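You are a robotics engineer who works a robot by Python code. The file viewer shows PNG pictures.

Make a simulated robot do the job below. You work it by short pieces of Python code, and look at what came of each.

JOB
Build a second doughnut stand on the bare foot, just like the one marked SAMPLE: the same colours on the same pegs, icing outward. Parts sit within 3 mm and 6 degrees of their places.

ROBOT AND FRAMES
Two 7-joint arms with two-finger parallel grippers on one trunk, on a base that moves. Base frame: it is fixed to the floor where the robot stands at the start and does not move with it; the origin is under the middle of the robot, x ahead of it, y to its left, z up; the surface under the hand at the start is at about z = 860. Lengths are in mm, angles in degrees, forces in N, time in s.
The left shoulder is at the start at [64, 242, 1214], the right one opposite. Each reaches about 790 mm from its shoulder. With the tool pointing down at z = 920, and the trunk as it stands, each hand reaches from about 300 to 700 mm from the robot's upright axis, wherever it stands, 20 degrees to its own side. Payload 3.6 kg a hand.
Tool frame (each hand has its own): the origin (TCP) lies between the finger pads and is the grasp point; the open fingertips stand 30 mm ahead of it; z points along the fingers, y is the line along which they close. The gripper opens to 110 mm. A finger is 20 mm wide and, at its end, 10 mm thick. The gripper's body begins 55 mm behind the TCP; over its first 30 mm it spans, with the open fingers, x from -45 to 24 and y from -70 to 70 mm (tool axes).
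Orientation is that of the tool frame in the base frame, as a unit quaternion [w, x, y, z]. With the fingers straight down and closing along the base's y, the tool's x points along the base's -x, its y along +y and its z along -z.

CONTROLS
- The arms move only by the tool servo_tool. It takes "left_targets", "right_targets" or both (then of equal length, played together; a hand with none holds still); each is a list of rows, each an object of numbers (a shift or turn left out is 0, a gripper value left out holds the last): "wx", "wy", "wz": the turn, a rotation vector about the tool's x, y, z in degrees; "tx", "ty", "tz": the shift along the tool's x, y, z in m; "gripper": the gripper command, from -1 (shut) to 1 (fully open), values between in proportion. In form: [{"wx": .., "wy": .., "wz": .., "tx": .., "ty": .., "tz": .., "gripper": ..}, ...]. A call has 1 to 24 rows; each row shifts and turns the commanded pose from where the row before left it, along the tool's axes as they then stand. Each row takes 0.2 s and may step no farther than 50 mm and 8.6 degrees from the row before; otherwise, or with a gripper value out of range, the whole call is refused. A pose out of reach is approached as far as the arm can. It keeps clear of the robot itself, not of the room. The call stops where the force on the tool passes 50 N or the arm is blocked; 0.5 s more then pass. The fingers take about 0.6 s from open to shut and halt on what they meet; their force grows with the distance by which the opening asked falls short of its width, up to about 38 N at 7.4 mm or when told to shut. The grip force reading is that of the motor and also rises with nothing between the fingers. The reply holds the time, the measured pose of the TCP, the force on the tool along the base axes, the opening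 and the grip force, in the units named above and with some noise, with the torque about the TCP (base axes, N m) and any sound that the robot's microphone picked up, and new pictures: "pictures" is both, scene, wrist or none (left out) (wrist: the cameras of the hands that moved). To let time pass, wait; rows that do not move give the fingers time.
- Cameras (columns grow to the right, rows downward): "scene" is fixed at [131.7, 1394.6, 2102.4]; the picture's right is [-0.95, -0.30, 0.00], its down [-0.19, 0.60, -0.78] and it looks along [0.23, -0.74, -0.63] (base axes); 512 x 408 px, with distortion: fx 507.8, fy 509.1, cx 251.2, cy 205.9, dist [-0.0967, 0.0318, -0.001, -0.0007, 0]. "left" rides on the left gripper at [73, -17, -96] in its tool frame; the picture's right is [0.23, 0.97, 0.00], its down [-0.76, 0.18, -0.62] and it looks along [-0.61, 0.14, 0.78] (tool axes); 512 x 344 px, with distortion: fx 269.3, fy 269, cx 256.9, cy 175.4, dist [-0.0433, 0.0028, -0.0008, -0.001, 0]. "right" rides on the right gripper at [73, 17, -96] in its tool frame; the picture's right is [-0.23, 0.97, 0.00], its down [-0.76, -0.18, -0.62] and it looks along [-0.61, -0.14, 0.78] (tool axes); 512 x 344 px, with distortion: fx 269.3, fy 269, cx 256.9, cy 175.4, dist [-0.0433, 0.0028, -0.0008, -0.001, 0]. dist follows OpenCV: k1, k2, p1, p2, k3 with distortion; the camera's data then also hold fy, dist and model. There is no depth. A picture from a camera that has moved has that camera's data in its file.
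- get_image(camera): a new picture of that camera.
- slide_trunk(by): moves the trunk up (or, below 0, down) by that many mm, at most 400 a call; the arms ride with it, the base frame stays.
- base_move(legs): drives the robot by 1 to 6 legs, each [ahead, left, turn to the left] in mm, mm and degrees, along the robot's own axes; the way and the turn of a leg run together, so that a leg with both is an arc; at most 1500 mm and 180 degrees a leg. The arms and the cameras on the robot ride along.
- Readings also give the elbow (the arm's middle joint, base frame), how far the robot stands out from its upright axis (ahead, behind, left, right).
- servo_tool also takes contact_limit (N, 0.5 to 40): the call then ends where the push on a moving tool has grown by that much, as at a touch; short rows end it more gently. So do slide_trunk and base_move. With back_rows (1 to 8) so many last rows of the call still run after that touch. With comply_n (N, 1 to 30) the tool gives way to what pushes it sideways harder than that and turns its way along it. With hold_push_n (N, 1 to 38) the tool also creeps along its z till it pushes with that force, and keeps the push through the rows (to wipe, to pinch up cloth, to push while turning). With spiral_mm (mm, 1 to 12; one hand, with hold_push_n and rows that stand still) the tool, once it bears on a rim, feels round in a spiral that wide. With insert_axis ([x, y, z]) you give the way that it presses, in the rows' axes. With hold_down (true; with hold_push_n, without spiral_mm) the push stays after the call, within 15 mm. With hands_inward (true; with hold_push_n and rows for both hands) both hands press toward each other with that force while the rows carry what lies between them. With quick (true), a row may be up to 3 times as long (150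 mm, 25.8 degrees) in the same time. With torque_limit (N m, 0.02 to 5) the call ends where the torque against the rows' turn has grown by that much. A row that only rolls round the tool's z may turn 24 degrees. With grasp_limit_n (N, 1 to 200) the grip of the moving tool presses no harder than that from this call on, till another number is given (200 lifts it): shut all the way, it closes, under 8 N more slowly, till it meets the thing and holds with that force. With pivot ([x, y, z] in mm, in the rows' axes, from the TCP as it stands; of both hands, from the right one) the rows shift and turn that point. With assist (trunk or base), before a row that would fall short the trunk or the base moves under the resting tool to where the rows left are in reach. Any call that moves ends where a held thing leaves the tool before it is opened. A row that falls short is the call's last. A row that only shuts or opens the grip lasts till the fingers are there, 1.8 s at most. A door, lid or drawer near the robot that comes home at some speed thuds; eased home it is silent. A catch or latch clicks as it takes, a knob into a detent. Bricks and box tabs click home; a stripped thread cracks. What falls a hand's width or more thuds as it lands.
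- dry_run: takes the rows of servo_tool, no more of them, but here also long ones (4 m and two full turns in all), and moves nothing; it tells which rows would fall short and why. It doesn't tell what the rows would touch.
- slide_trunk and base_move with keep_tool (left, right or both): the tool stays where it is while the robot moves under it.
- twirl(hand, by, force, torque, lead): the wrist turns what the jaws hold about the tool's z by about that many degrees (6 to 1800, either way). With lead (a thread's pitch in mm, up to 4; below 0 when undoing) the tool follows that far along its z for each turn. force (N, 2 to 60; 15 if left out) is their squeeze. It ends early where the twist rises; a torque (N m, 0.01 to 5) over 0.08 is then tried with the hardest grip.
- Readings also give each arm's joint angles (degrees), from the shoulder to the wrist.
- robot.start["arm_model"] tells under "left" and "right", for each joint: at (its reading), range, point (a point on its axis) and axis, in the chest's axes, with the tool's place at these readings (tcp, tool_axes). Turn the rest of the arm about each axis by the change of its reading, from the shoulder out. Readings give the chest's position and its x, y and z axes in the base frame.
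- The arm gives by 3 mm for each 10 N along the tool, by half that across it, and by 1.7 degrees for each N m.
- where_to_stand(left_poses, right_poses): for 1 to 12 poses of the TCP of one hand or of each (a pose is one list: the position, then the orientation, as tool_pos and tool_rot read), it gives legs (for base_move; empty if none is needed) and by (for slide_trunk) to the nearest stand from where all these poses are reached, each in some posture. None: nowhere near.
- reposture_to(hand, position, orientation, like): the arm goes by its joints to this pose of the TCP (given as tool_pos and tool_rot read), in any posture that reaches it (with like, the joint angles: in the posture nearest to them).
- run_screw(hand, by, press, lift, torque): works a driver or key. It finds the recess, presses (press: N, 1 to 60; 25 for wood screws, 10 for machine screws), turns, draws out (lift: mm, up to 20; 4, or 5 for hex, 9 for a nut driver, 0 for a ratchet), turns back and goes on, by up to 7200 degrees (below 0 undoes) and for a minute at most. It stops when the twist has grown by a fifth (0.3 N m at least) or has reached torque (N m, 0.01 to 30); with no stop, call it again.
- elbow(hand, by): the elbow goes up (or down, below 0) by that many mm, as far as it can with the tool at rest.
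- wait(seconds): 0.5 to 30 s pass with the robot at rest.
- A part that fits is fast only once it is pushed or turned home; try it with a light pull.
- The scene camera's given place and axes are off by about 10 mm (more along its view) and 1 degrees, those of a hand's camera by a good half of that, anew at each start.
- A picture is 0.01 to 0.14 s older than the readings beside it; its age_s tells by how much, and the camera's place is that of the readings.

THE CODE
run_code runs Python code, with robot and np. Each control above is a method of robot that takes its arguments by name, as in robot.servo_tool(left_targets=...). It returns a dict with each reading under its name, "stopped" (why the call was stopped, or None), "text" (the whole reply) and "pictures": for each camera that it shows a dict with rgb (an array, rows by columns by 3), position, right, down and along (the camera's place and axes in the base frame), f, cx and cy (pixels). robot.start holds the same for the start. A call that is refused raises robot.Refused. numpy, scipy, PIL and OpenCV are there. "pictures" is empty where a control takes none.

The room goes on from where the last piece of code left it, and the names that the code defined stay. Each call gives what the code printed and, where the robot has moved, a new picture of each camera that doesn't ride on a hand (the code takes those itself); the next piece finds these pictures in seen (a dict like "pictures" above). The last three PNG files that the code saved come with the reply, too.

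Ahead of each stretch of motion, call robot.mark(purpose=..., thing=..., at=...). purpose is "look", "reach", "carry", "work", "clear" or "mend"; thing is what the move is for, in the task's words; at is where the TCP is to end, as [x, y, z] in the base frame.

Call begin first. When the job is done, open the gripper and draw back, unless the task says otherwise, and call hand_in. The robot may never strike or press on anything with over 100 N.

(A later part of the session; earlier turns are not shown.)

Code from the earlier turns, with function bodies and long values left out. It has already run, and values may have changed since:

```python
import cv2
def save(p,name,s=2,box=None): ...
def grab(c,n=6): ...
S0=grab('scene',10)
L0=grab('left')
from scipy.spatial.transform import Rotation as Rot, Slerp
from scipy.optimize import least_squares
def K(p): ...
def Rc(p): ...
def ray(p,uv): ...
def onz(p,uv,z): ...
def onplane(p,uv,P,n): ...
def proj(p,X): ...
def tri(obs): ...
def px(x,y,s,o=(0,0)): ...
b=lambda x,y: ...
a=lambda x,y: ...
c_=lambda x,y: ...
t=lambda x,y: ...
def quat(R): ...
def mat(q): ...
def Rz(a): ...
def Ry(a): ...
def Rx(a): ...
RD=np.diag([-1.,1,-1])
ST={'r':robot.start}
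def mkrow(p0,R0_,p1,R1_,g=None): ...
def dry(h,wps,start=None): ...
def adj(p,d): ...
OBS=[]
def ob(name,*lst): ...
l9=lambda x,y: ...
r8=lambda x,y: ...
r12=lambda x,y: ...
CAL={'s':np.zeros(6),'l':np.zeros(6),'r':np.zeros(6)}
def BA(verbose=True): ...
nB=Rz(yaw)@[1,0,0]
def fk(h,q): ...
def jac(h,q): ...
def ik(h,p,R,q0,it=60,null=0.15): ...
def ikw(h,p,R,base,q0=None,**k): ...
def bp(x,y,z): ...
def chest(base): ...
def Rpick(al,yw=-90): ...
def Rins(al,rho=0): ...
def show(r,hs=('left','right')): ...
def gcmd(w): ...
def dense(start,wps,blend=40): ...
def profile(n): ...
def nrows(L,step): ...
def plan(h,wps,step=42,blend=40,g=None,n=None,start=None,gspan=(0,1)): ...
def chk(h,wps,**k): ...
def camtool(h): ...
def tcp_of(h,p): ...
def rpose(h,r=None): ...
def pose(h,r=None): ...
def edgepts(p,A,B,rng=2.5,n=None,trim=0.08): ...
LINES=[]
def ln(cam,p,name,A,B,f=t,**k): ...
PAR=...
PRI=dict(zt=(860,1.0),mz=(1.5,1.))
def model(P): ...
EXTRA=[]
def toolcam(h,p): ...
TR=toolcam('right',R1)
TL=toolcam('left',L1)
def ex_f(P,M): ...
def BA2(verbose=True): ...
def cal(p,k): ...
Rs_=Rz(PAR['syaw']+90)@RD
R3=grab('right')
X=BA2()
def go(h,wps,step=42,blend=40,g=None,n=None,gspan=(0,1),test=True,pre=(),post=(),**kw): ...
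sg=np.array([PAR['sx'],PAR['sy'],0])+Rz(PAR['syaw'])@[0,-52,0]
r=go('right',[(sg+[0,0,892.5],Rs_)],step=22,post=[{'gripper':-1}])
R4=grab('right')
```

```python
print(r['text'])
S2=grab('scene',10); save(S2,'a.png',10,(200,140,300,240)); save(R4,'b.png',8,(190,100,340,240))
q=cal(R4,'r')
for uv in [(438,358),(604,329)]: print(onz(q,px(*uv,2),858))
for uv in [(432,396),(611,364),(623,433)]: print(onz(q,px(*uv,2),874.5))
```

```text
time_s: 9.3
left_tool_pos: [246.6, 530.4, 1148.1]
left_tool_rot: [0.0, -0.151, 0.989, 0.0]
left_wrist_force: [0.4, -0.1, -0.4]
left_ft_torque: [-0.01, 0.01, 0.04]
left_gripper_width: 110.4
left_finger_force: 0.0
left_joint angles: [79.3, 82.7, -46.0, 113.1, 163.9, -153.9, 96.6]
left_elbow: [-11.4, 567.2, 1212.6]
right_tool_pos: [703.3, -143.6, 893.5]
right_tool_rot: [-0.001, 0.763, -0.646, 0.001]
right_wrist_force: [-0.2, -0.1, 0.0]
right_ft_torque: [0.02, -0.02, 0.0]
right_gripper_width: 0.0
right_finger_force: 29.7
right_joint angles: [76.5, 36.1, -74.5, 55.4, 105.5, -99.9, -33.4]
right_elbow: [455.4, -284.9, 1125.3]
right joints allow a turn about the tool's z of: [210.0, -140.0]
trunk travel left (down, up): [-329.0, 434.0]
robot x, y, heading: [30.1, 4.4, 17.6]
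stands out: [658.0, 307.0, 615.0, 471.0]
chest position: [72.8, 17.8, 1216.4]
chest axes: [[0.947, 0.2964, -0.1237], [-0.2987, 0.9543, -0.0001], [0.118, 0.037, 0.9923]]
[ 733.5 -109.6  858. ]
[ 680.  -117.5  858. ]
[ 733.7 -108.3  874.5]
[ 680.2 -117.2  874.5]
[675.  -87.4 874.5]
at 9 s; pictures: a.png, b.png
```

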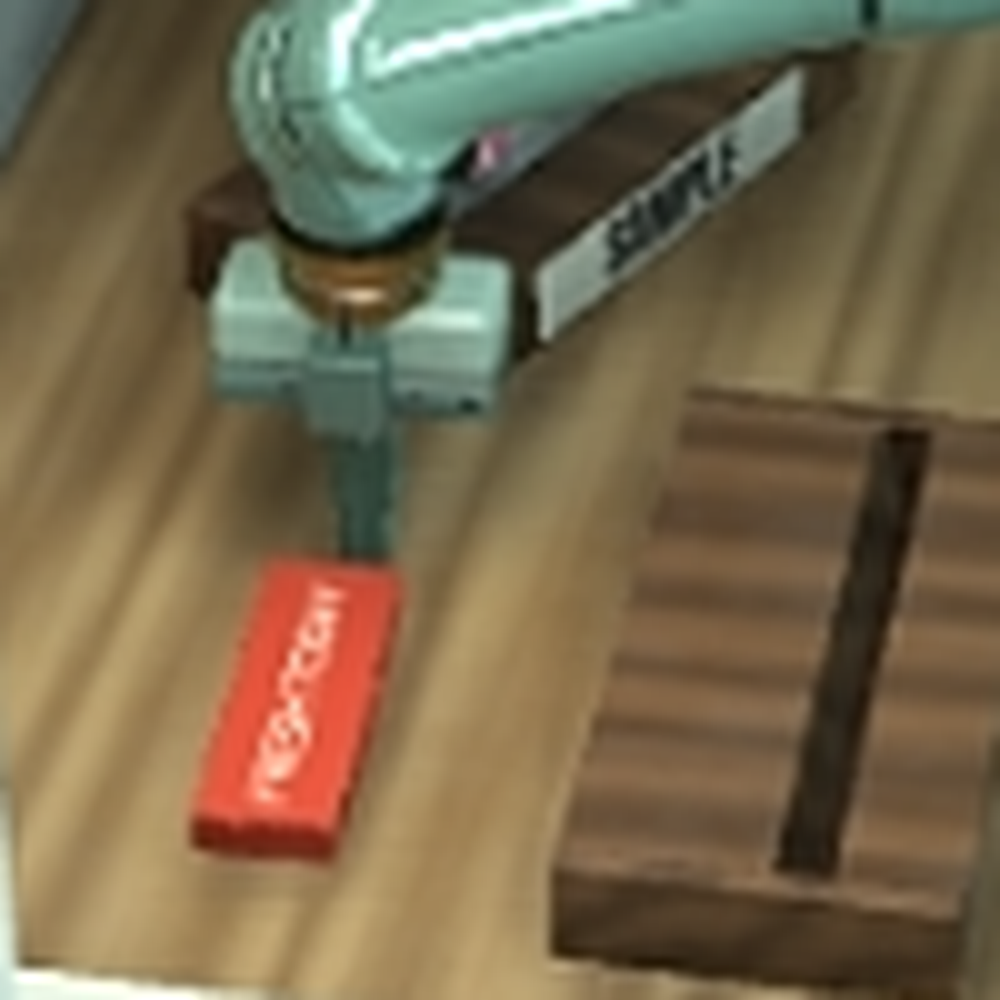

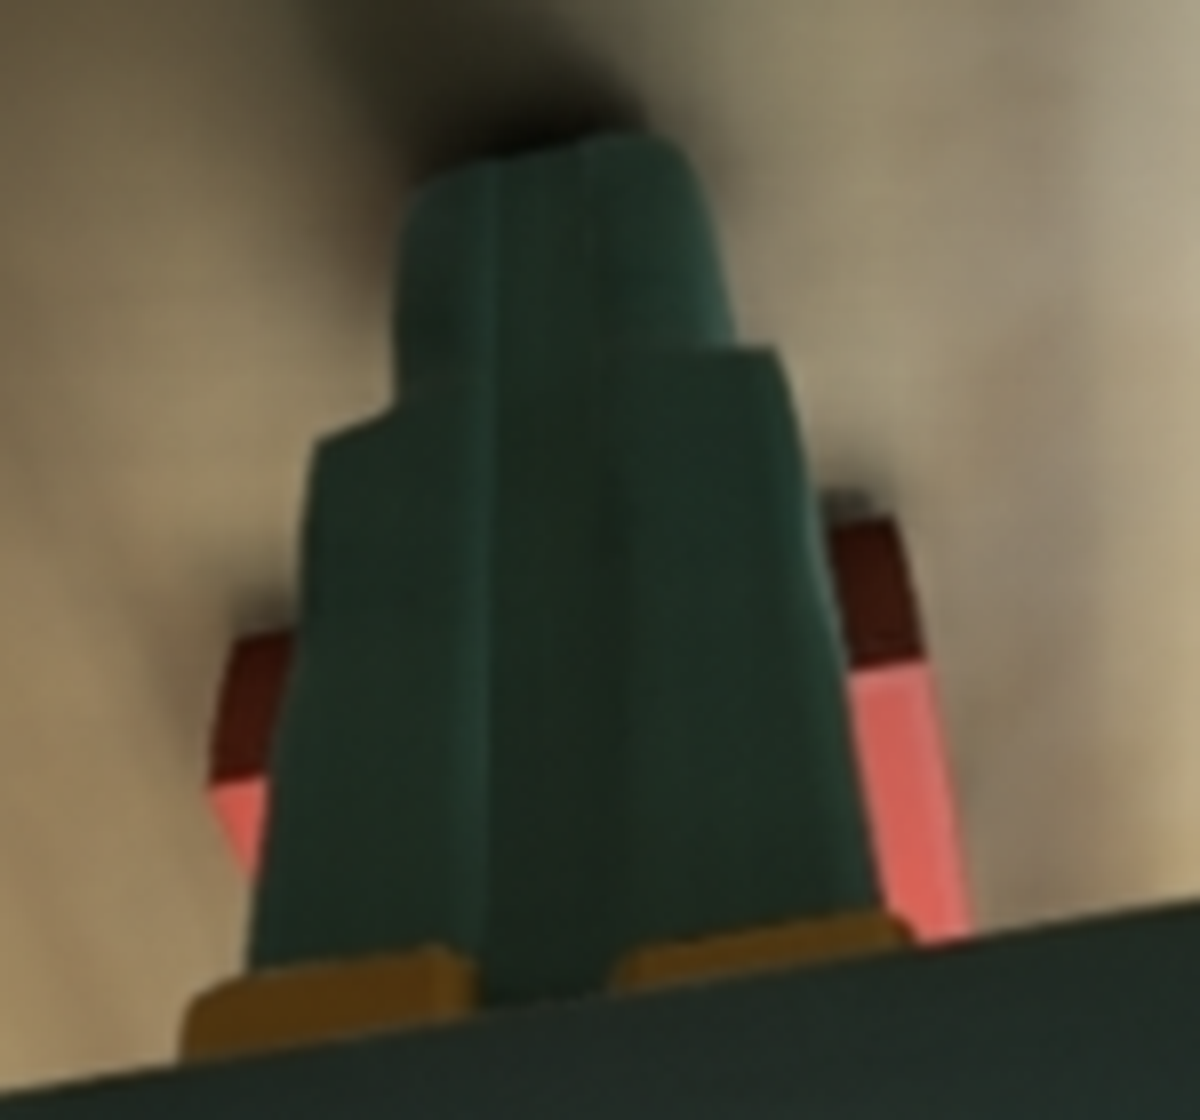

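```python
ax=Rz(9.4)@[0,1,0]; end=np.array([706.9,-113,893.]); gp=end+29*ax
robot.mark(purpose='mend',thing='FRESH TODAY sign',at=list(gp))
r=go('right',[(end-20*ax+[0,0,2],Rs_),(gp,Rs_)],step=20,blend=8,pre=[{'gripper':gcmd(80)}])
R5=grab('right');save(R5,'a.png',2); print(pose('right')[0])
```

```text
t 11.6 stopped: None
  right [702.7, -82.4, 896.2] [0.0, 0.763, -0.646, 0.001] F [0.3, -0.5, 0.3] T [0.02, 0.02, 0.01] w 80.2 gf 0.1 q [  78.   28.  -75.   51.  104. -101.  -29.] el [ 460. -239. 1128.]
  extra {"right joints allow a turn about the tool's z of": [200.0, -140.0]}
[702.7 -81.8 894.8]
at 12 s; pictures: scene, a.png
```

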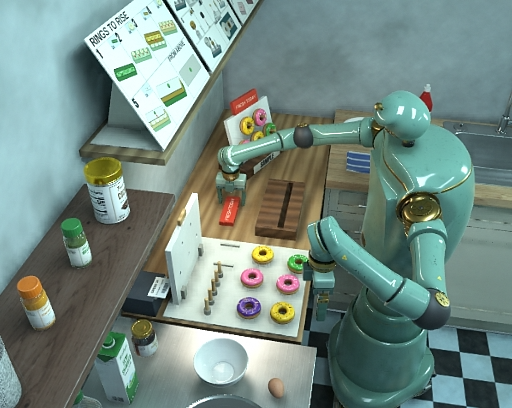

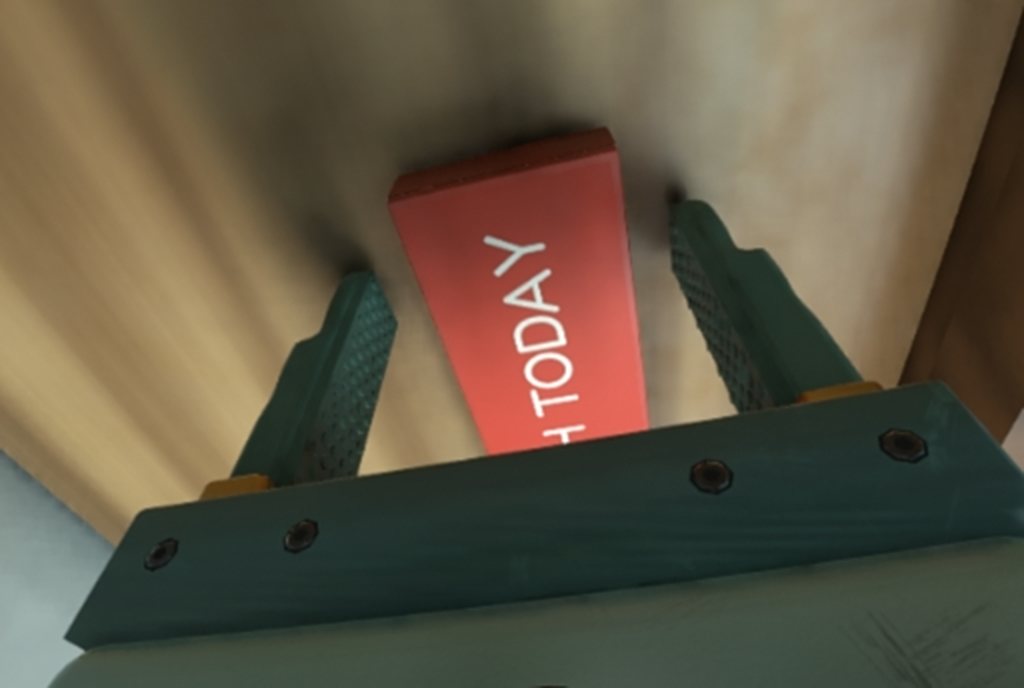

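```python
r=show(robot.servo_tool(right_targets=[{'tz':0.003},{'gripper':-1}],grasp_limit_n=20),('right',))
R6=grab('right');save(R6,'a.png',2); print(pose('right')[0])
```

```text
t 13.1 stopped: None
  right [702.4, -82.3, 892.3] [0.001, 0.763, -0.647, -0.001] F [-0.4, -0.5, 0.9] T [0.02, -0.06, 0.04] w 55.0 gf 17.3 q [  78.   27.  -75.   49.  104. -100.  -30.] el [ 460. -236. 1125.]
  extra {"right joints allow a turn about the tool's z of": [200.0, -140.0]}
[703.4 -80.4 891.1]
at 13 s; pictures: scene, a.png
```

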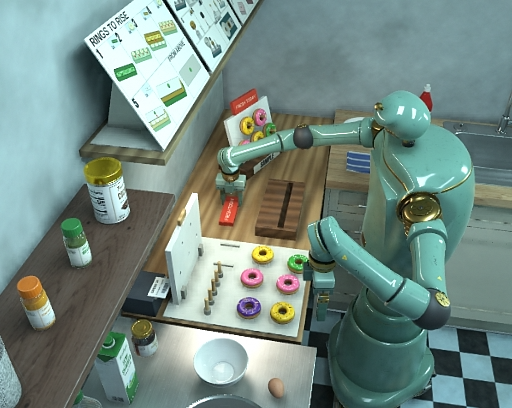

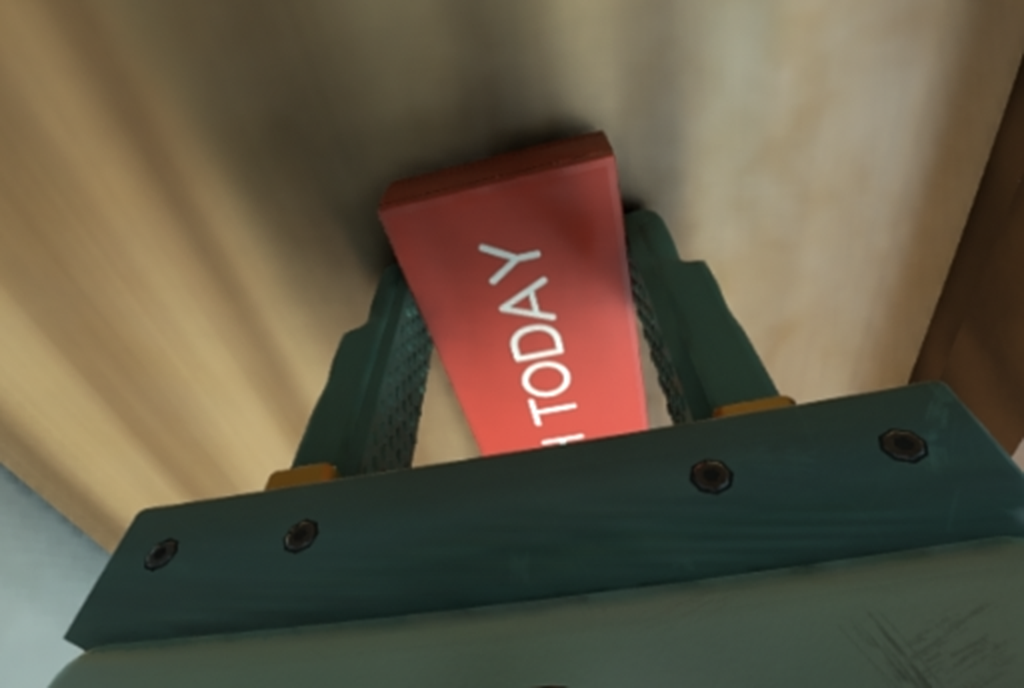

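```python
def pose(h,r=None):
    a_=tcp_of(h,robot.get_image(camera=h)['pictures'][h]); b_=rpose(h)
    return (a_[0]+b_[0])/2,Rot.from_matrix([a_[1],b_[1]]).mean().as_matrix()
Rsb=Rz(6.6)@Ry(-75)@Rz(90)@RD
pS=np.array([435,104,1042.]); RS=Rz(47.6)@Rsb
robot.mark(purpose='carry',thing='FRESH TODAY sign',at=list(pS))
r=go('right',[([690,-80,985],Rs_),(pS,RS)],blend=45)
r=show(robot.slide_trunk(by=80)); print(r['chest position'],r['chest axes'],r['robot x, y, heading'],r['stands out'])
R7=grab('right');save(R7,'a.png',3)
```

```text
t 16.9 stopped: None
  right [429.7, 104.6, 1041.5] [-0.581, 0.754, -0.242, 0.189] F [-0.3, 0.1, -0.6] T [-0.02, -0.04, -0.01] w 55.0 gf 17.4 q [ 52.  40. -77. 140.  10. -73.  -5.] el [ 393. -324. 1038.]
  extra {"right joints allow a turn about the tool's z of": [180.0, -250.0]}
t 18.4 stopped: None
  left [245.5, 530.8, 1227.5] [-0.001, -0.151, 0.989, 0.0] F [1.1, 0.7, -0.2] T [0.0, 0.01, -0.02] w 110.4 gf 0.0 q [  94.   81.  -66.  109.  158. -147.   90.] el [ -18.  559. 1305.]
  right [434.2, 102.1, 1120.6] [-0.58, 0.754, -0.242, 0.189] F [0.3, -0.2, -1.1] T [0.0, 0.0, -0.04] w 55.0 gf 17.4 q [ 36.  36. -61. 137.  16. -67. -22.] el [ 339. -320. 1075.]
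[54.5, 13.0, 1294.9] [[0.9521, 0.298, -0.0685], [-0.2987, 0.9543, -0.0002], [0.0653, 0.0206, 0.9977]] [30.1, 4.4, 17.6] [452.0, 307.0, 611.0, 475.0]
at 18 s; pictures: scene, a.png
```

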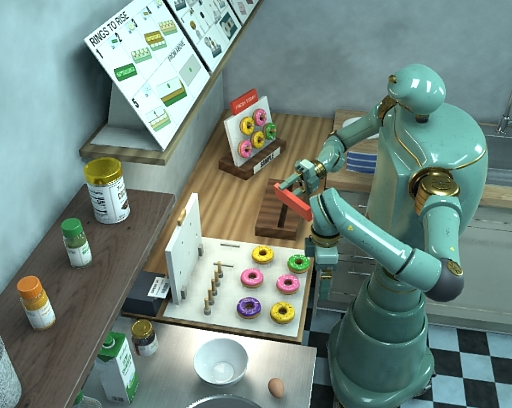

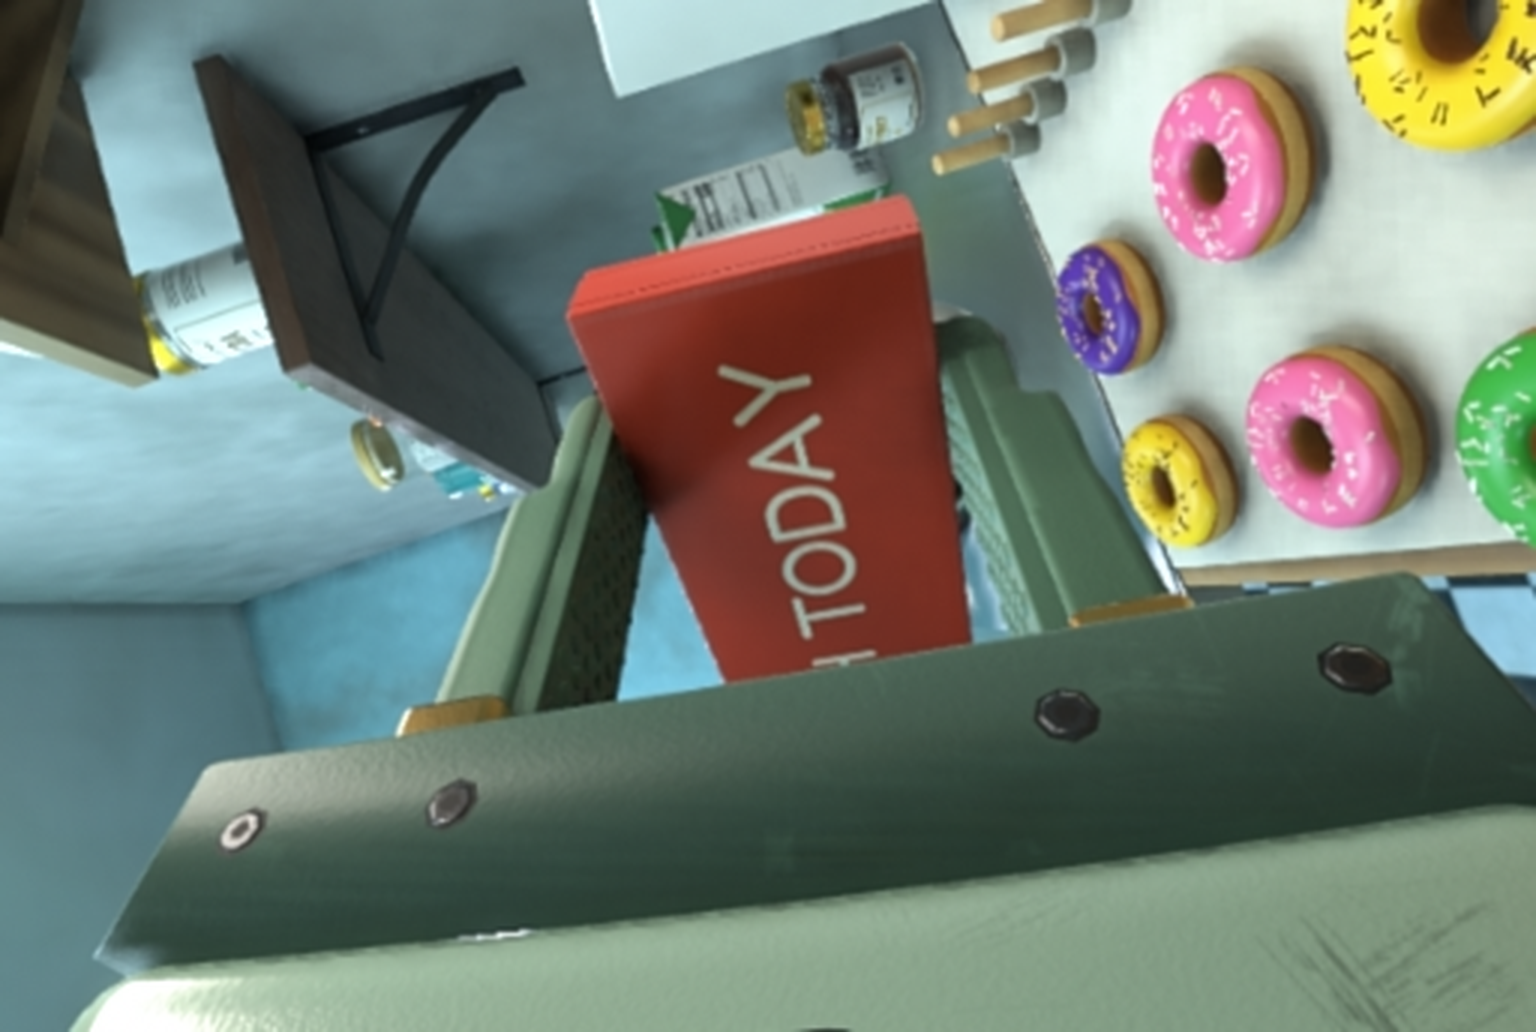

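```python
def fitlines(items,mk,x0,prior=None):
    # items: (cam, pts, nameA, nameB); mk(x)-> dict of points
    D=[(q,np.array([ray(q,u)[1] for u in pts]),A,B) for q,pts,A,B in items]
    def f(x,rep=False):
        M=mk(x);res=[]
        for q,ds,A,B in D:
            n=np.cross(M[A]-q['position'],M[B]-q['position']);n/=np.linalg.norm(n); e=ds@n*q['f']
            if rep: print('  ',A,B,'%.2f~%.2f'%(e.mean(),e.std()),end=';')
            res+=list(e/(0.15*np.sqrt(len(e))+0.1))
        if prior is not None: res+=list((x-np.array(x0))/prior)
        return np.array(res)
    s=least_squares(f,np.array(x0,float),loss='soft_l1');f(s.x,True)
    with np.printoptions(precision=2): print('\n fit',s.x,'+-',np.sqrt(np.diag(np.linalg.pinv(s.jac.T@s.jac))))
    return s.x
def signpts(c,R):  # sign frame: x toward right end, y toward bottom, z into face
    M={}
    for a_,y in (('F',1),('B',-1)):
        for b_,x in (('L',-1),('R',1)):
            M[a_+b_]=c+R@[x*79.8,y*27.45,-8.4];M[a_+b_+'0']=c+R@[x*79.8,y*27.45,8.4]
    return M
mks=lambda x:signpts(x[:3],Rot.from_rotvec(x[3:6],degrees=True).as_matrix())
TRc=adj(TR,CAL['r'])
def signinhand(p,segs,x0):
    return fitlines([(TRc,edgepts(p,t(*A),t(*B)),*n.split('-')) for n,A,B in segs],mks,x0,[30,.5,30,2,30,2])
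SEG=[('FR-FL',(922,238),(972,640)),('BR-BL',(566,316),(598,392)),('BR-BL',(650,512),(724,682)),('FR0-BR0',(585,270),(907,194)),('FR-BR',(568,316),(921,238)),('BR-BR0',(566,316),(585,270))]
xs=signinhand(R7,SEG,[-45,0,40,0,25,0])
q=cal(R7,'r');Sc=cal(S0,'s')
print('board TL',tri([(q,t(617,98)),(Sc,b(170,570))]))
print('shelf',tri([(q,t(160,377)),(Sc,t(497,495))]),'shelf2',tri([(q,t(308,362)),(Sc,t(524,607))]))
print('pegs',(proj(q,[X['peg%d'%i] for i in range(1,5)])+.5)*3)
```

```text
FR FL -0.10~0.60;   BR BL -0.04~0.32;   BR BL -0.00~0.19;   FR0 BR0 0.31~0.95;   FR BR -0.04~0.07;   BR BR0 0.00~0.21;
 fit [-48.96   0.01  26.56  -0.45   1.25  -0.4 ] +- [0.14 0.17 0.5  0.73 0.35 0.15]
board TL (array([ 688.5,  460.2, 1101. ]), array([1.6, 1.6]))
shelf (array([ 639.4,  511.3, 1436.2]), array([0.9, 0.9])) shelf2 (array([ 620.2,  526.4, 1346. ]), array([3.4, 3.4]))
pegs [[1003.9   29.3]
 [ 979.4   83.4]
 [ 959.4  128. ]
 [ 941.7  165.9]]
at 18 s; pictures: none, as the robot has not moved
```

```python
for i,uv in zip(range(1,5),[(1000,28),(976,82),(956,127),(938,165)]): ob('peg%d'%i,('r',R7,t(*uv)))
ob('bdTL',('r',R7,t(617,98)),('s',S0,b(170,570)))
def basep(): return np.array(ST['r']['robot x, y, heading'],float)
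def emu(wps,base):
    b0=basep(); Rr=Rz(b0[2]-base[2]); return [(np.array([b0[0],b0[1],0])+Rr@(np.array(p,float)-[base[0],base[1],0]),Rr@R) for p,R in wps]
LEAN=15; YAW=6.62
RB=Rz(YAW)@Ry(LEAN); slot=np.array([489.3,-94,902.])
Rb=Rz(YAW-90)@RD; Rf=RB@Rz(-90)@RD
for base in [(30,4,-30),(30,4,-25)]:
    print(dry('left',emu([([714,322,1160],Rb),([714,322,1090],Rb),([714,322,1150],Rb),([700,200,1170],Rb),([640,100,1170],Rb)],base))['text'])
    for nm,p,R in [('bpick',[714,322,1165],Rb),('over',bp(9,0,285),Rf),('bplace',bp(9,0,225),Rf),('sign',bp(9,0,320),Rf),('sign',bp(9,0,370),Rf)]:
        q,e,m,pts=ikw('left',p,R,base+(80,)); print(' ',nm,q.round(),'err %.3f m %.0f'%(e,m),'elbow',pts[3].round(),'wrist',pts[5].round())
q=cal(L0,'l');print('clip',onplane(q,l9(1035,645),X['bdBL']-10*nB,nB),onz(q,l9(1060,518),864))
```

```text
every row is in reach
  bpick [  95.   71.  -79.   59.  128. -126.  -21.] err 0.000 m 36 elbow [ 435.  380. 1303.] wrist [ 714.  322. 1355.]
  over [  96.   34.  -87.   77.  147. -120.   33.] err 0.000 m 17 elbow [ 495.  186. 1307.] wrist [ 604.  -81. 1332.]
  bplace [  88.   34.  -84.   81.  137. -114.   32.] err 0.000 m 27 elbow [ 494.  191. 1268.] wrist [ 588.  -83. 1274.]
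  sign [ 101.   32.  -88.   73.  152. -124.   33.] err 0.000 m 12 elbow [ 493.  181. 1329.] wrist [ 613.  -80. 1366.]
  sign [ 107.   30.  -91.   66.  161. -131.   34.] err 0.000 m 3 elbow [ 487.  170. 1360.] wrist [ 626.  -78. 1414.]
every row is in reach
  bpick [  95.   61.  -77.   52.  126. -126.  -23.] err 0.000 m 38 elbow [ 433.  370. 1304.] wrist [ 714.  322. 1355.]
  over [  95.   25.  -85.   69.  146. -123.   31.] err 0.000 m 18 elbow [ 476.  178. 1303.] wrist [ 604.  -81. 1332.]
  bplace [  87.   26.  -83.   74.  137. -117.   30.] err 0.000 m 27 elbow [ 476.  184. 1264.] wrist [ 588.  -83. 1274.]
  sign [  99.   23.  -86.   65.  152. -127.   31.] err 0.000 m 12 elbow [ 474.  171. 1325.] wrist [ 613.  -80. 1366.]
  sign [ 105.   20.  -88.   57.  160. -135.   32.] err 0.000 m 4 elbow [ 468.  157. 1356.] wrist [ 626.  -78. 1414.]
clip [682.3 430.  899.2] [679.8 430.9 864. ]
at 18 s; pictures: scene
```

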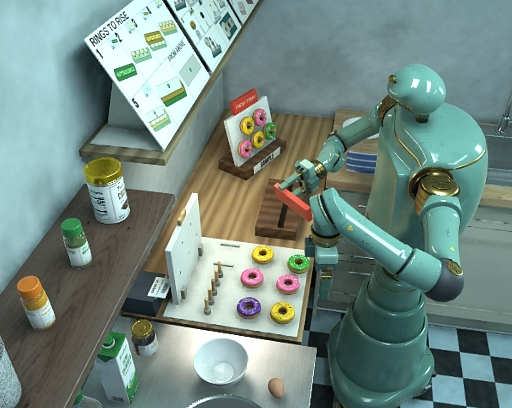

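```python
robot.mark(purpose='reach',thing='board',at=[714,322,1085])
r=show(robot.base_move(legs=[[0,0,-45.5]])); print(r['chest position'],r['robot x, y, heading'],r['stands out'])
R8=grab('right');L2=grab('left');save(R8,'a.png',3);save(L2,'b.png',3)
```

```text
t 20.8 stopped: None
  left [561.4, 209.3, 1228.8] [-0.001, 0.251, 0.968, 0.0] F [0.2, -0.2, -0.3] T [0.04, 0.01, 0.02] w 110.4 gf 0.1 q [  94.   81.  -66.  109.  158. -147.   90.] el [ 400.  423. 1307.]
  right [379.9, -222.2, 1122.0] [-0.46, 0.597, -0.52, 0.402] F [-0.1, 0.1, -1.2] T [-0.03, -0.01, 0.01] w 55.0 gf 17.9 q [ 36.  36. -61. 137.  16. -67. -22.] el [   7. -448. 1076.]
[52.1, -9.0, 1295.0] [30.3, 3.0, -29.2] [452.0, 293.0, 611.0, 475.0]
at 21 s; pictures: scene, a.png, b.png
```

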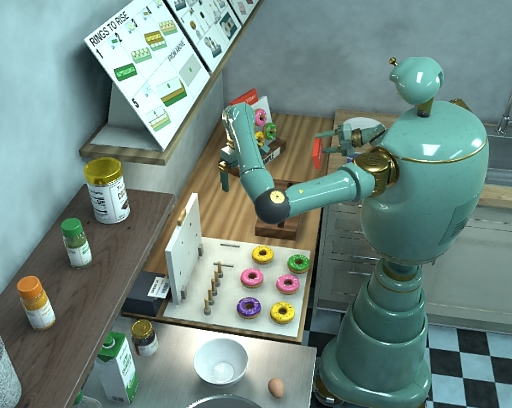

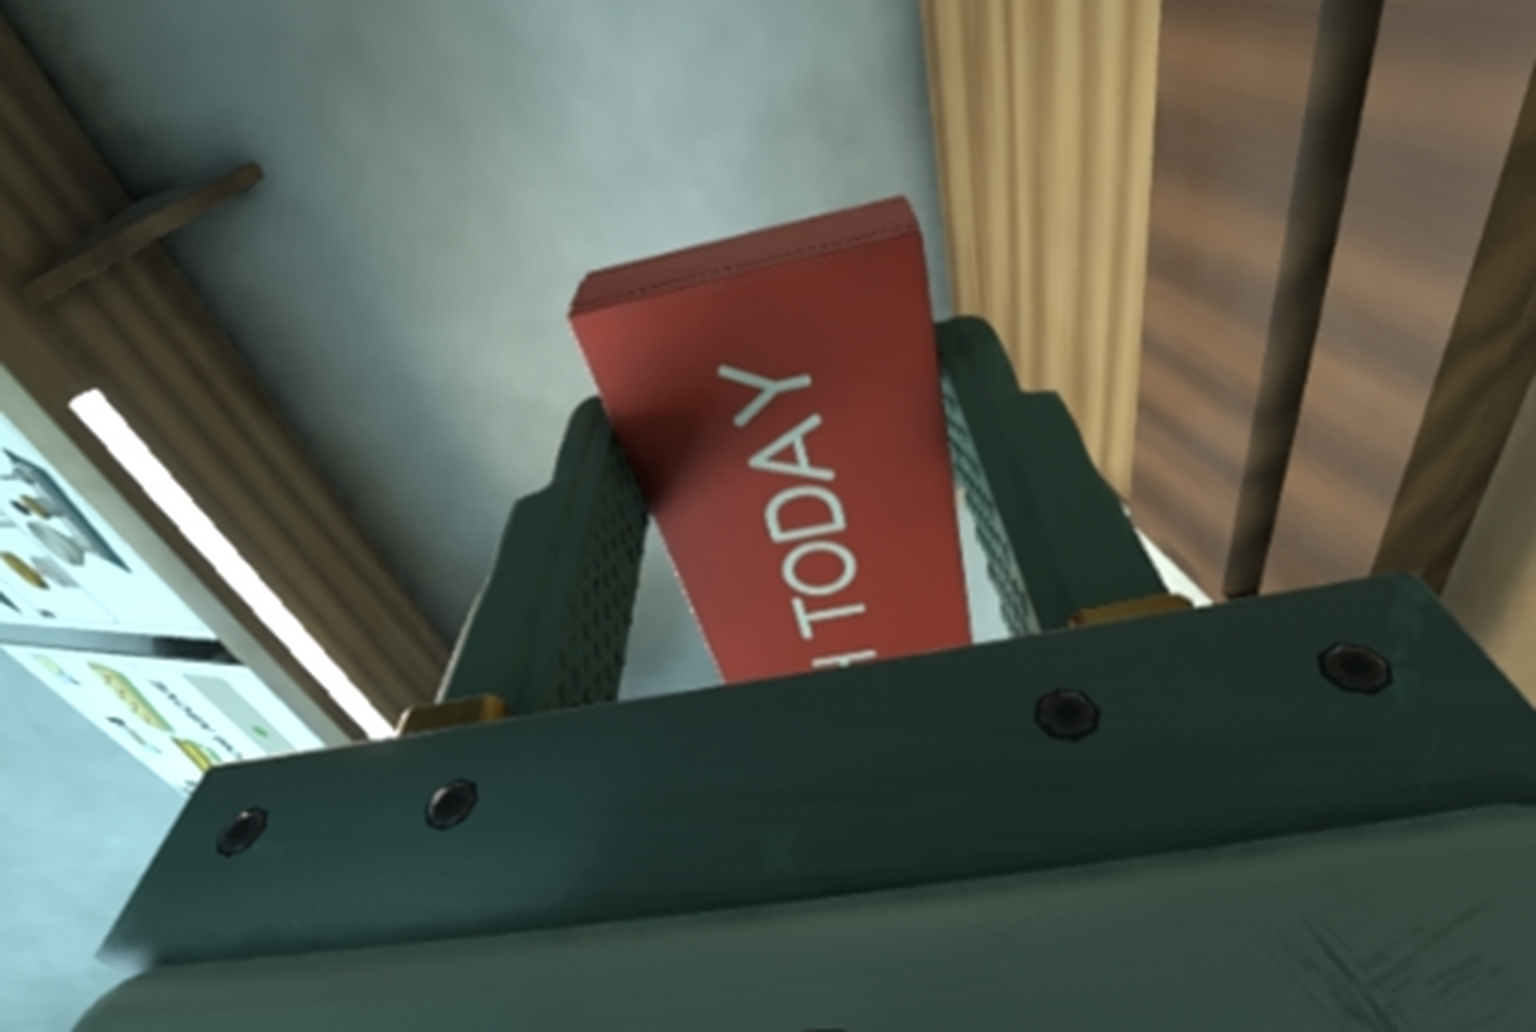

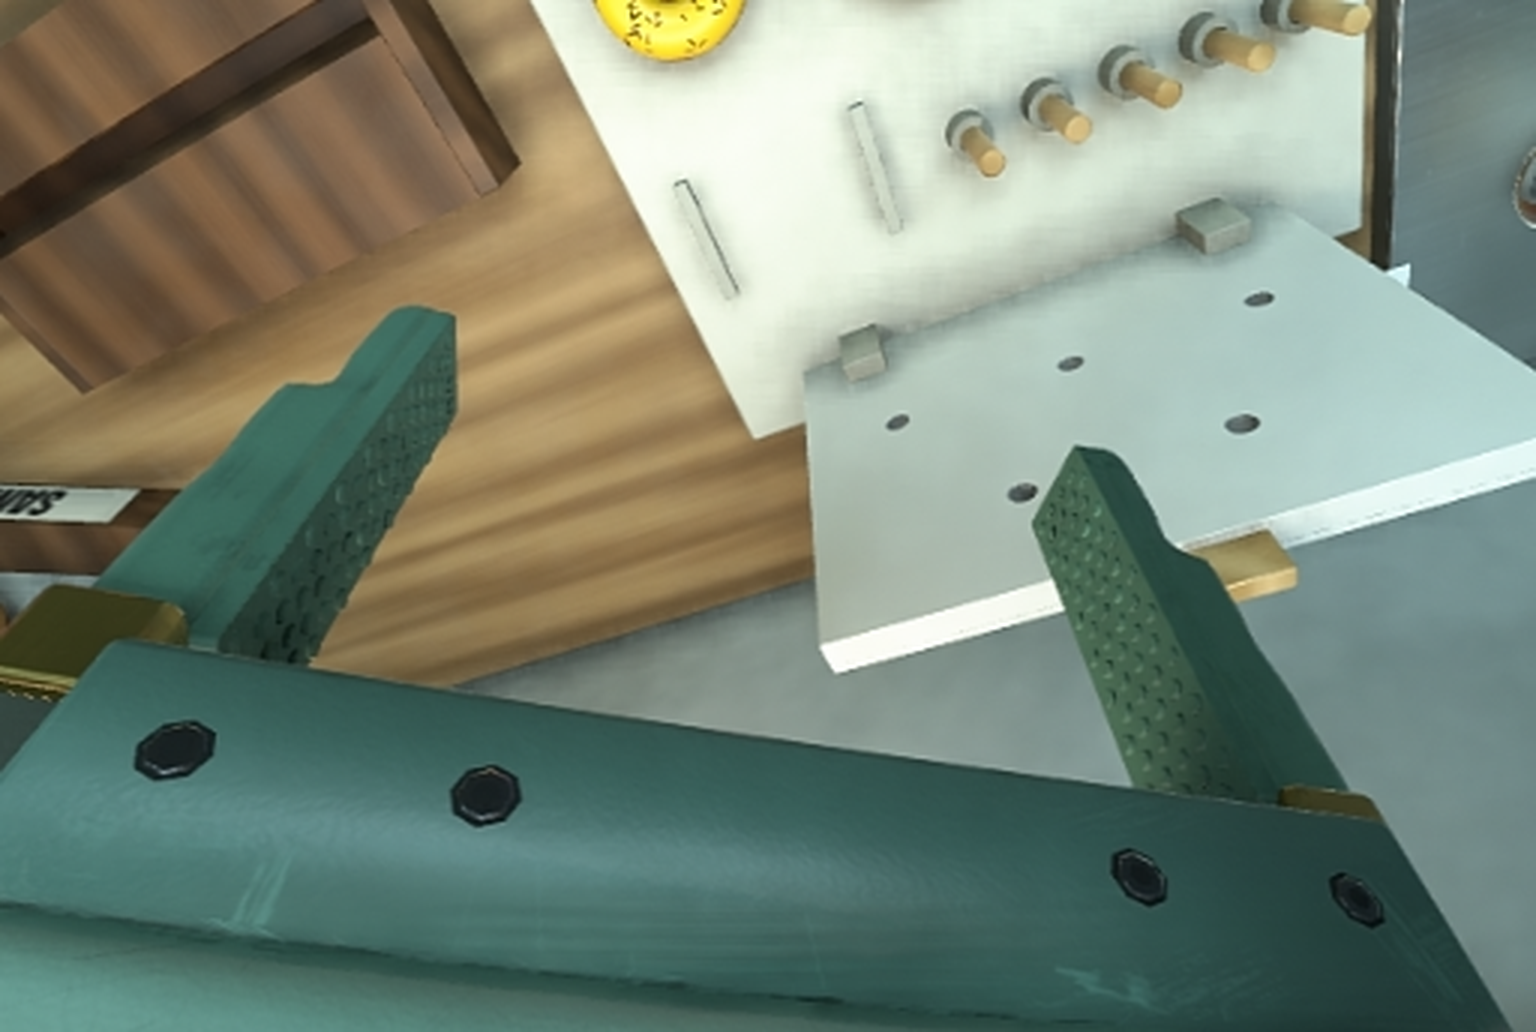

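```python
def boardpts(o,R,P,pre='bd'):
    M={}; B=lambda x,y,z:o+R@np.array([x,y,z])   # o: middle of the bottom face
    for a_,z in (('T',P['bh']),('B',0)):
        for b_,y in (('L',1),('R',-1)):
            M[pre+a_+b_]=B(-P['bt']/2,y*P['bw'],z); M[pre+a_+b_+'b']=B(P['bt']/2,y*P['bw'],z)
            zz=P['bh']+(P['th'] if a_=='T' else 0)
            M[pre+'t'+a_+b_]=B(-P['tt']/2,y*P['tw'],zz); M[pre+'t'+a_+b_+'b']=B(P['tt']/2,y*P['tw'],zz)
    for nm,y,z in (('ll',P['hs'],P['h1']),('lm',0,P['h1']),('lr',-P['hs'],P['h1']),('ul',P['hs']/2,P['h2']),('ur',-P['hs']/2,P['h2'])): M[pre+nm]=B(-P['bt']/2,y,z)
    return M
def ex_b(P,M): M.update(boardpts(np.array([P['bx'],P['by'],P['zt']+P['mz']]),Rz(P['byaw'])@Ry(P['blean']),P))
EXTRA.append(ex_b); PAR.update(bx=714.,by=322.,byaw=6.6,blean=0.,bh=235.,bw=139.,bt=16.,th=18.,tt=8.,tw=30.,hs=90.,h1=97.,h2=183.); PRI.update(blean=(0,1),tt=(9,3))
def blob(p,uv,r_=8,dark=True,thr=0.5):
    x0,y0=int(round(uv[0]))-r_,int(round(uv[1]))-r_; im=p['rgb'][y0:y0+2*r_+1,x0:x0+2*r_+1].astype(float)[...,1]
    im=cv2.resize(im,None,fx=6,fy=6,interpolation=cv2.INTER_CUBIC); bg=np.median(np.r_[im[0],im[-1],im[:,0],im[:,-1]]); c=im[6*r_:6*r_+6,6*r_:6*r_+6].mean()
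    m=((im-bg)/(c-bg)>thr).astype(np.uint8); n,lab=cv2.connectedComponents(m); m=lab==lab[6*r_+3,6*r_+3]; yy,xx=np.nonzero(m)
    return np.array([x0+(xx.mean()+.5)/6-.5,y0+(yy.mean()+.5)/6-.5]),m.sum()/36
for nm,uv,sv in [('ll',(1259,299),(243,741)),('lm',(1070,363),None),('lr',(897,422),(371,439)),('ul',(1242,424),(259,501)),('ur',(1021,492),(324,353))]:
    c,A=blob(L2,t(*uv)); print(nm,(c+.5)*3,A)
    ob('bd'+nm,('l',L2,c if nm!='ur' else t(*uv)))
    if sv: ob('bd'+nm,('s',S0,b(*sv)))
for i,uv in enumerate([(991,163),(1077,128),(1167,94),(1260,57),(1357,20)]): ob('peg%d'%i,('l',L2,t(*uv)))
for n,A,B in [('bdBR-bdTR',(805,430),(820,646)),('bdTR-bdTL',(820,646),(1050,578)),('bdTR-bdTL',(1300,506),(1530,441)),('bdTRb-bdTLb',(833,673),(1060,610)),('bdTRb-bdTLb',(1290,546),(1530,479)),('bdTR-bdTRb',(820,646),(833,673)),('bdBL-bdTL',(1415,289),(1530,368)),
  ('matFR-matBR',(532,4),(756,438)),('matBR-matBL',(756,438),(803,423)),('matFL-matBL',(1365,45),(1361,228)),('fBR-fBL',(88,394),(499,186)),('fFL0-fBL0',(428,4),(521,163)),('oBR-oBL',(10,251),(378,35)),('oFR-oFL',(5,195),(330,4)),('bdtBL-bdtTL',(1272,530),(1297,565))]: ln('l',L2,n,A,B)
ob('bdtTL',('l',L2,t(1296,566)));ob('bdtTLb',('l',L2,t(1297,587)));ob('bdtBL',('l',L2,t(1268,529)))
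for n,A,B in [('fBR-fBL',(1161,5),(1131,495)),('oBR-oBL',(1322,5),(1226,590)),('oFR-oFL',(1384,5),(1257,590))]: ln('r',R8,n,A,B)
for n,A,B in [('bdTR-bdTL',(588,4),(617,97)),('bdBL-bdTL',(617,97),(925,5))]: ln('r',R7,n,A,B)
ln('l',L0,'bdBL-bdTL',(1182,680),(1165,820),f=l9)
for n,A,B in [('bdTRb-bdTLb',(122,566),(215,372)),('bdBR-bdTR',(382,105),(417,450)),('bdTR-bdTRb',(338,101),(384,104))]: ln('s',S0,n,A,B,f=b,rng=1.5)
X=BA2()
save(L2,'a.png',12,(380,85,450,210))
```

```text
ll [1259.7  299.7] 33.30555555555556
lm [1071.2  363.9] 31.11111111111111
lr [897.9 422.6] 26.38888888888889
ul [1242.8  424.3] 56.5
ur [1023.   493.3] 44.44444444444444
s [-6.11 -4.47  3.39  0.48 -0.59  0.02] +- [4.16 3.45 3.38 0.11 0.13 0.11]
l [ 1.07 -2.06 -0.43 -0.   -0.24 -0.1 ] +- [0.26 0.42 0.56 0.11 0.08 0.07]
r [-3.2   1.99 -4.43 -0.47  0.25  0.39] +- [0.26 0.36 0.55 0.08 0.08 0.06]
nuis [[ 0.33  0.28  0.66  0.01  0.05 -0.  ]
 [-0.4   0.39 -0.59 -0.06 -0.07  0.  ]
 [-0.37  0.08  0.07 -0.   -0.02 -0.03]
 [ 0.29 -0.18  0.3   0.01  0.02  0.04]
 [ 0.12 -0.48  0.25  0.01 -0.01 -0.05]
 [ 0.16  0.04 -0.26  0.   -0.   -0.05]
 [-0.11  0.23 -0.84 -0.02 -0.02 -0.  ]
 [ 0.57  0.14 -0.38  0.    0.07  0.03]]
fx 489.42(0.40), fy -94.19(0.52), fyaw 6.61(0.08), ffront -59.08(0.16), fback 90.34(0.18), fhl 151.48(0.29), ftop 903.71(0.59), shw 11.30(0.07), shl 139.69(0.33), zt 859.34(0.63), sx 695.45(0.50), sy -88.89(0.51), syaw 9.37(0.13), shh 27.37(0.12), sl 79.67(0.33), st 16.86(0.28), mx 348.51(0.44), my 90.38(0.42), myaw 6.65(0.07), mw 377.92(0.52), md 417.52(0.77), mz 6.27(0.44), pw 9.50(0.09), po 55.21(0.17), pz 29.59(0.44), bx 714.81(0.85), by 322.76(0.48), byaw 6.47(0.10), blean -0.22(0.19), bh 236.96(0.58), bw 139.41(0.36), bt 17.96(0.27), th 21.65(0.44), tt 9.48(0.81), tw 29.17(0.34), hs 89.87(0.42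), h1 97.42(0.81), h2 182.59(0.75)
peg0 [610.3 300.5 929.7]; peg1 [605.5 340.1 929.7]; peg2 [601.3 380.1 929.6]; peg3 [596.6 419.8 929.7]; peg4 [592.  459.8 930.3]
BAD ['bdBL/s [-0.1  0.8]', 'bdTL/r [-0.6  0.3]', 'bdtBL/l [-0.5 -0.8]', 'fFL-fBL/r 0.14~0.75', 'oBR-oBL/r -0.33~0.18', 'sBR-sBL/r 0.62~0.73', 'fFR-fFL/r -0.35~1.01', 'oBR-oBL/r 0.32~0.07', 'sFR-sBR/s -0.34~0.58', 'sFR0-sBR0/r 0.22~0.70', 'fBR-fBL/l 0.07~0.74', 'bdTR-bdTL/r 0.33~0.30', 'bdBL-bdTL/l -0.30~0.03']
at 21 s; pictures: a.png
```

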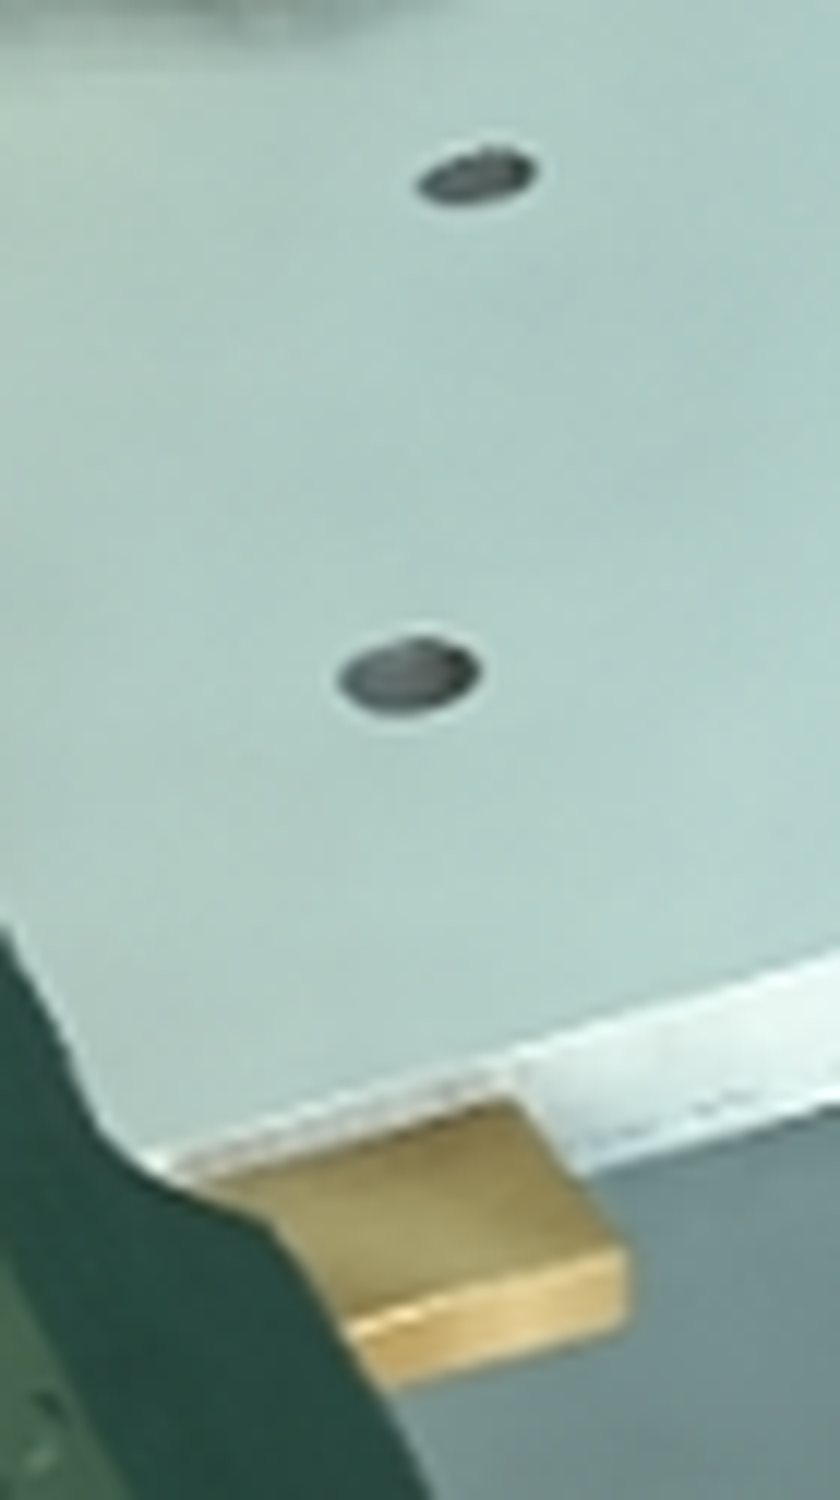

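```python
Rb=Rz(6.55-90)@RD
r=go('left',[([612,222,1165],Rz(-58)@RD),([723,258,1155],Rb),([716,312,1135],Rb),([714.2,322.7,1086],Rb)],g=55,blend=[35,22,22],step=36)
L3=grab('left');save(L3,'a.png',3); print(pose('left'))
```

```text
t 24.5 stopped: None
  left [713.1, 323.4, 1086.3] [0.0, 0.666, 0.746, 0.0] F [-0.3, 1.0, -0.2] T [0.03, -0.03, -0.03] w 54.6 gf 0.0 q [  63.   69.  -46.   63.  115. -121.  -24.] el [ 431.  383. 1243.]
  extra {"left joints allow a turn about the tool's z of": [150.0, -200.0]}
(array([ 713.5,  323.2, 1085.8]), array([[-0.1,  1. ,  0. ],
       [ 1. ,  0.1,  0. ],
       [ 0. ,  0. , -1. ]]))
at 25 s; pictures: scene, a.png
```

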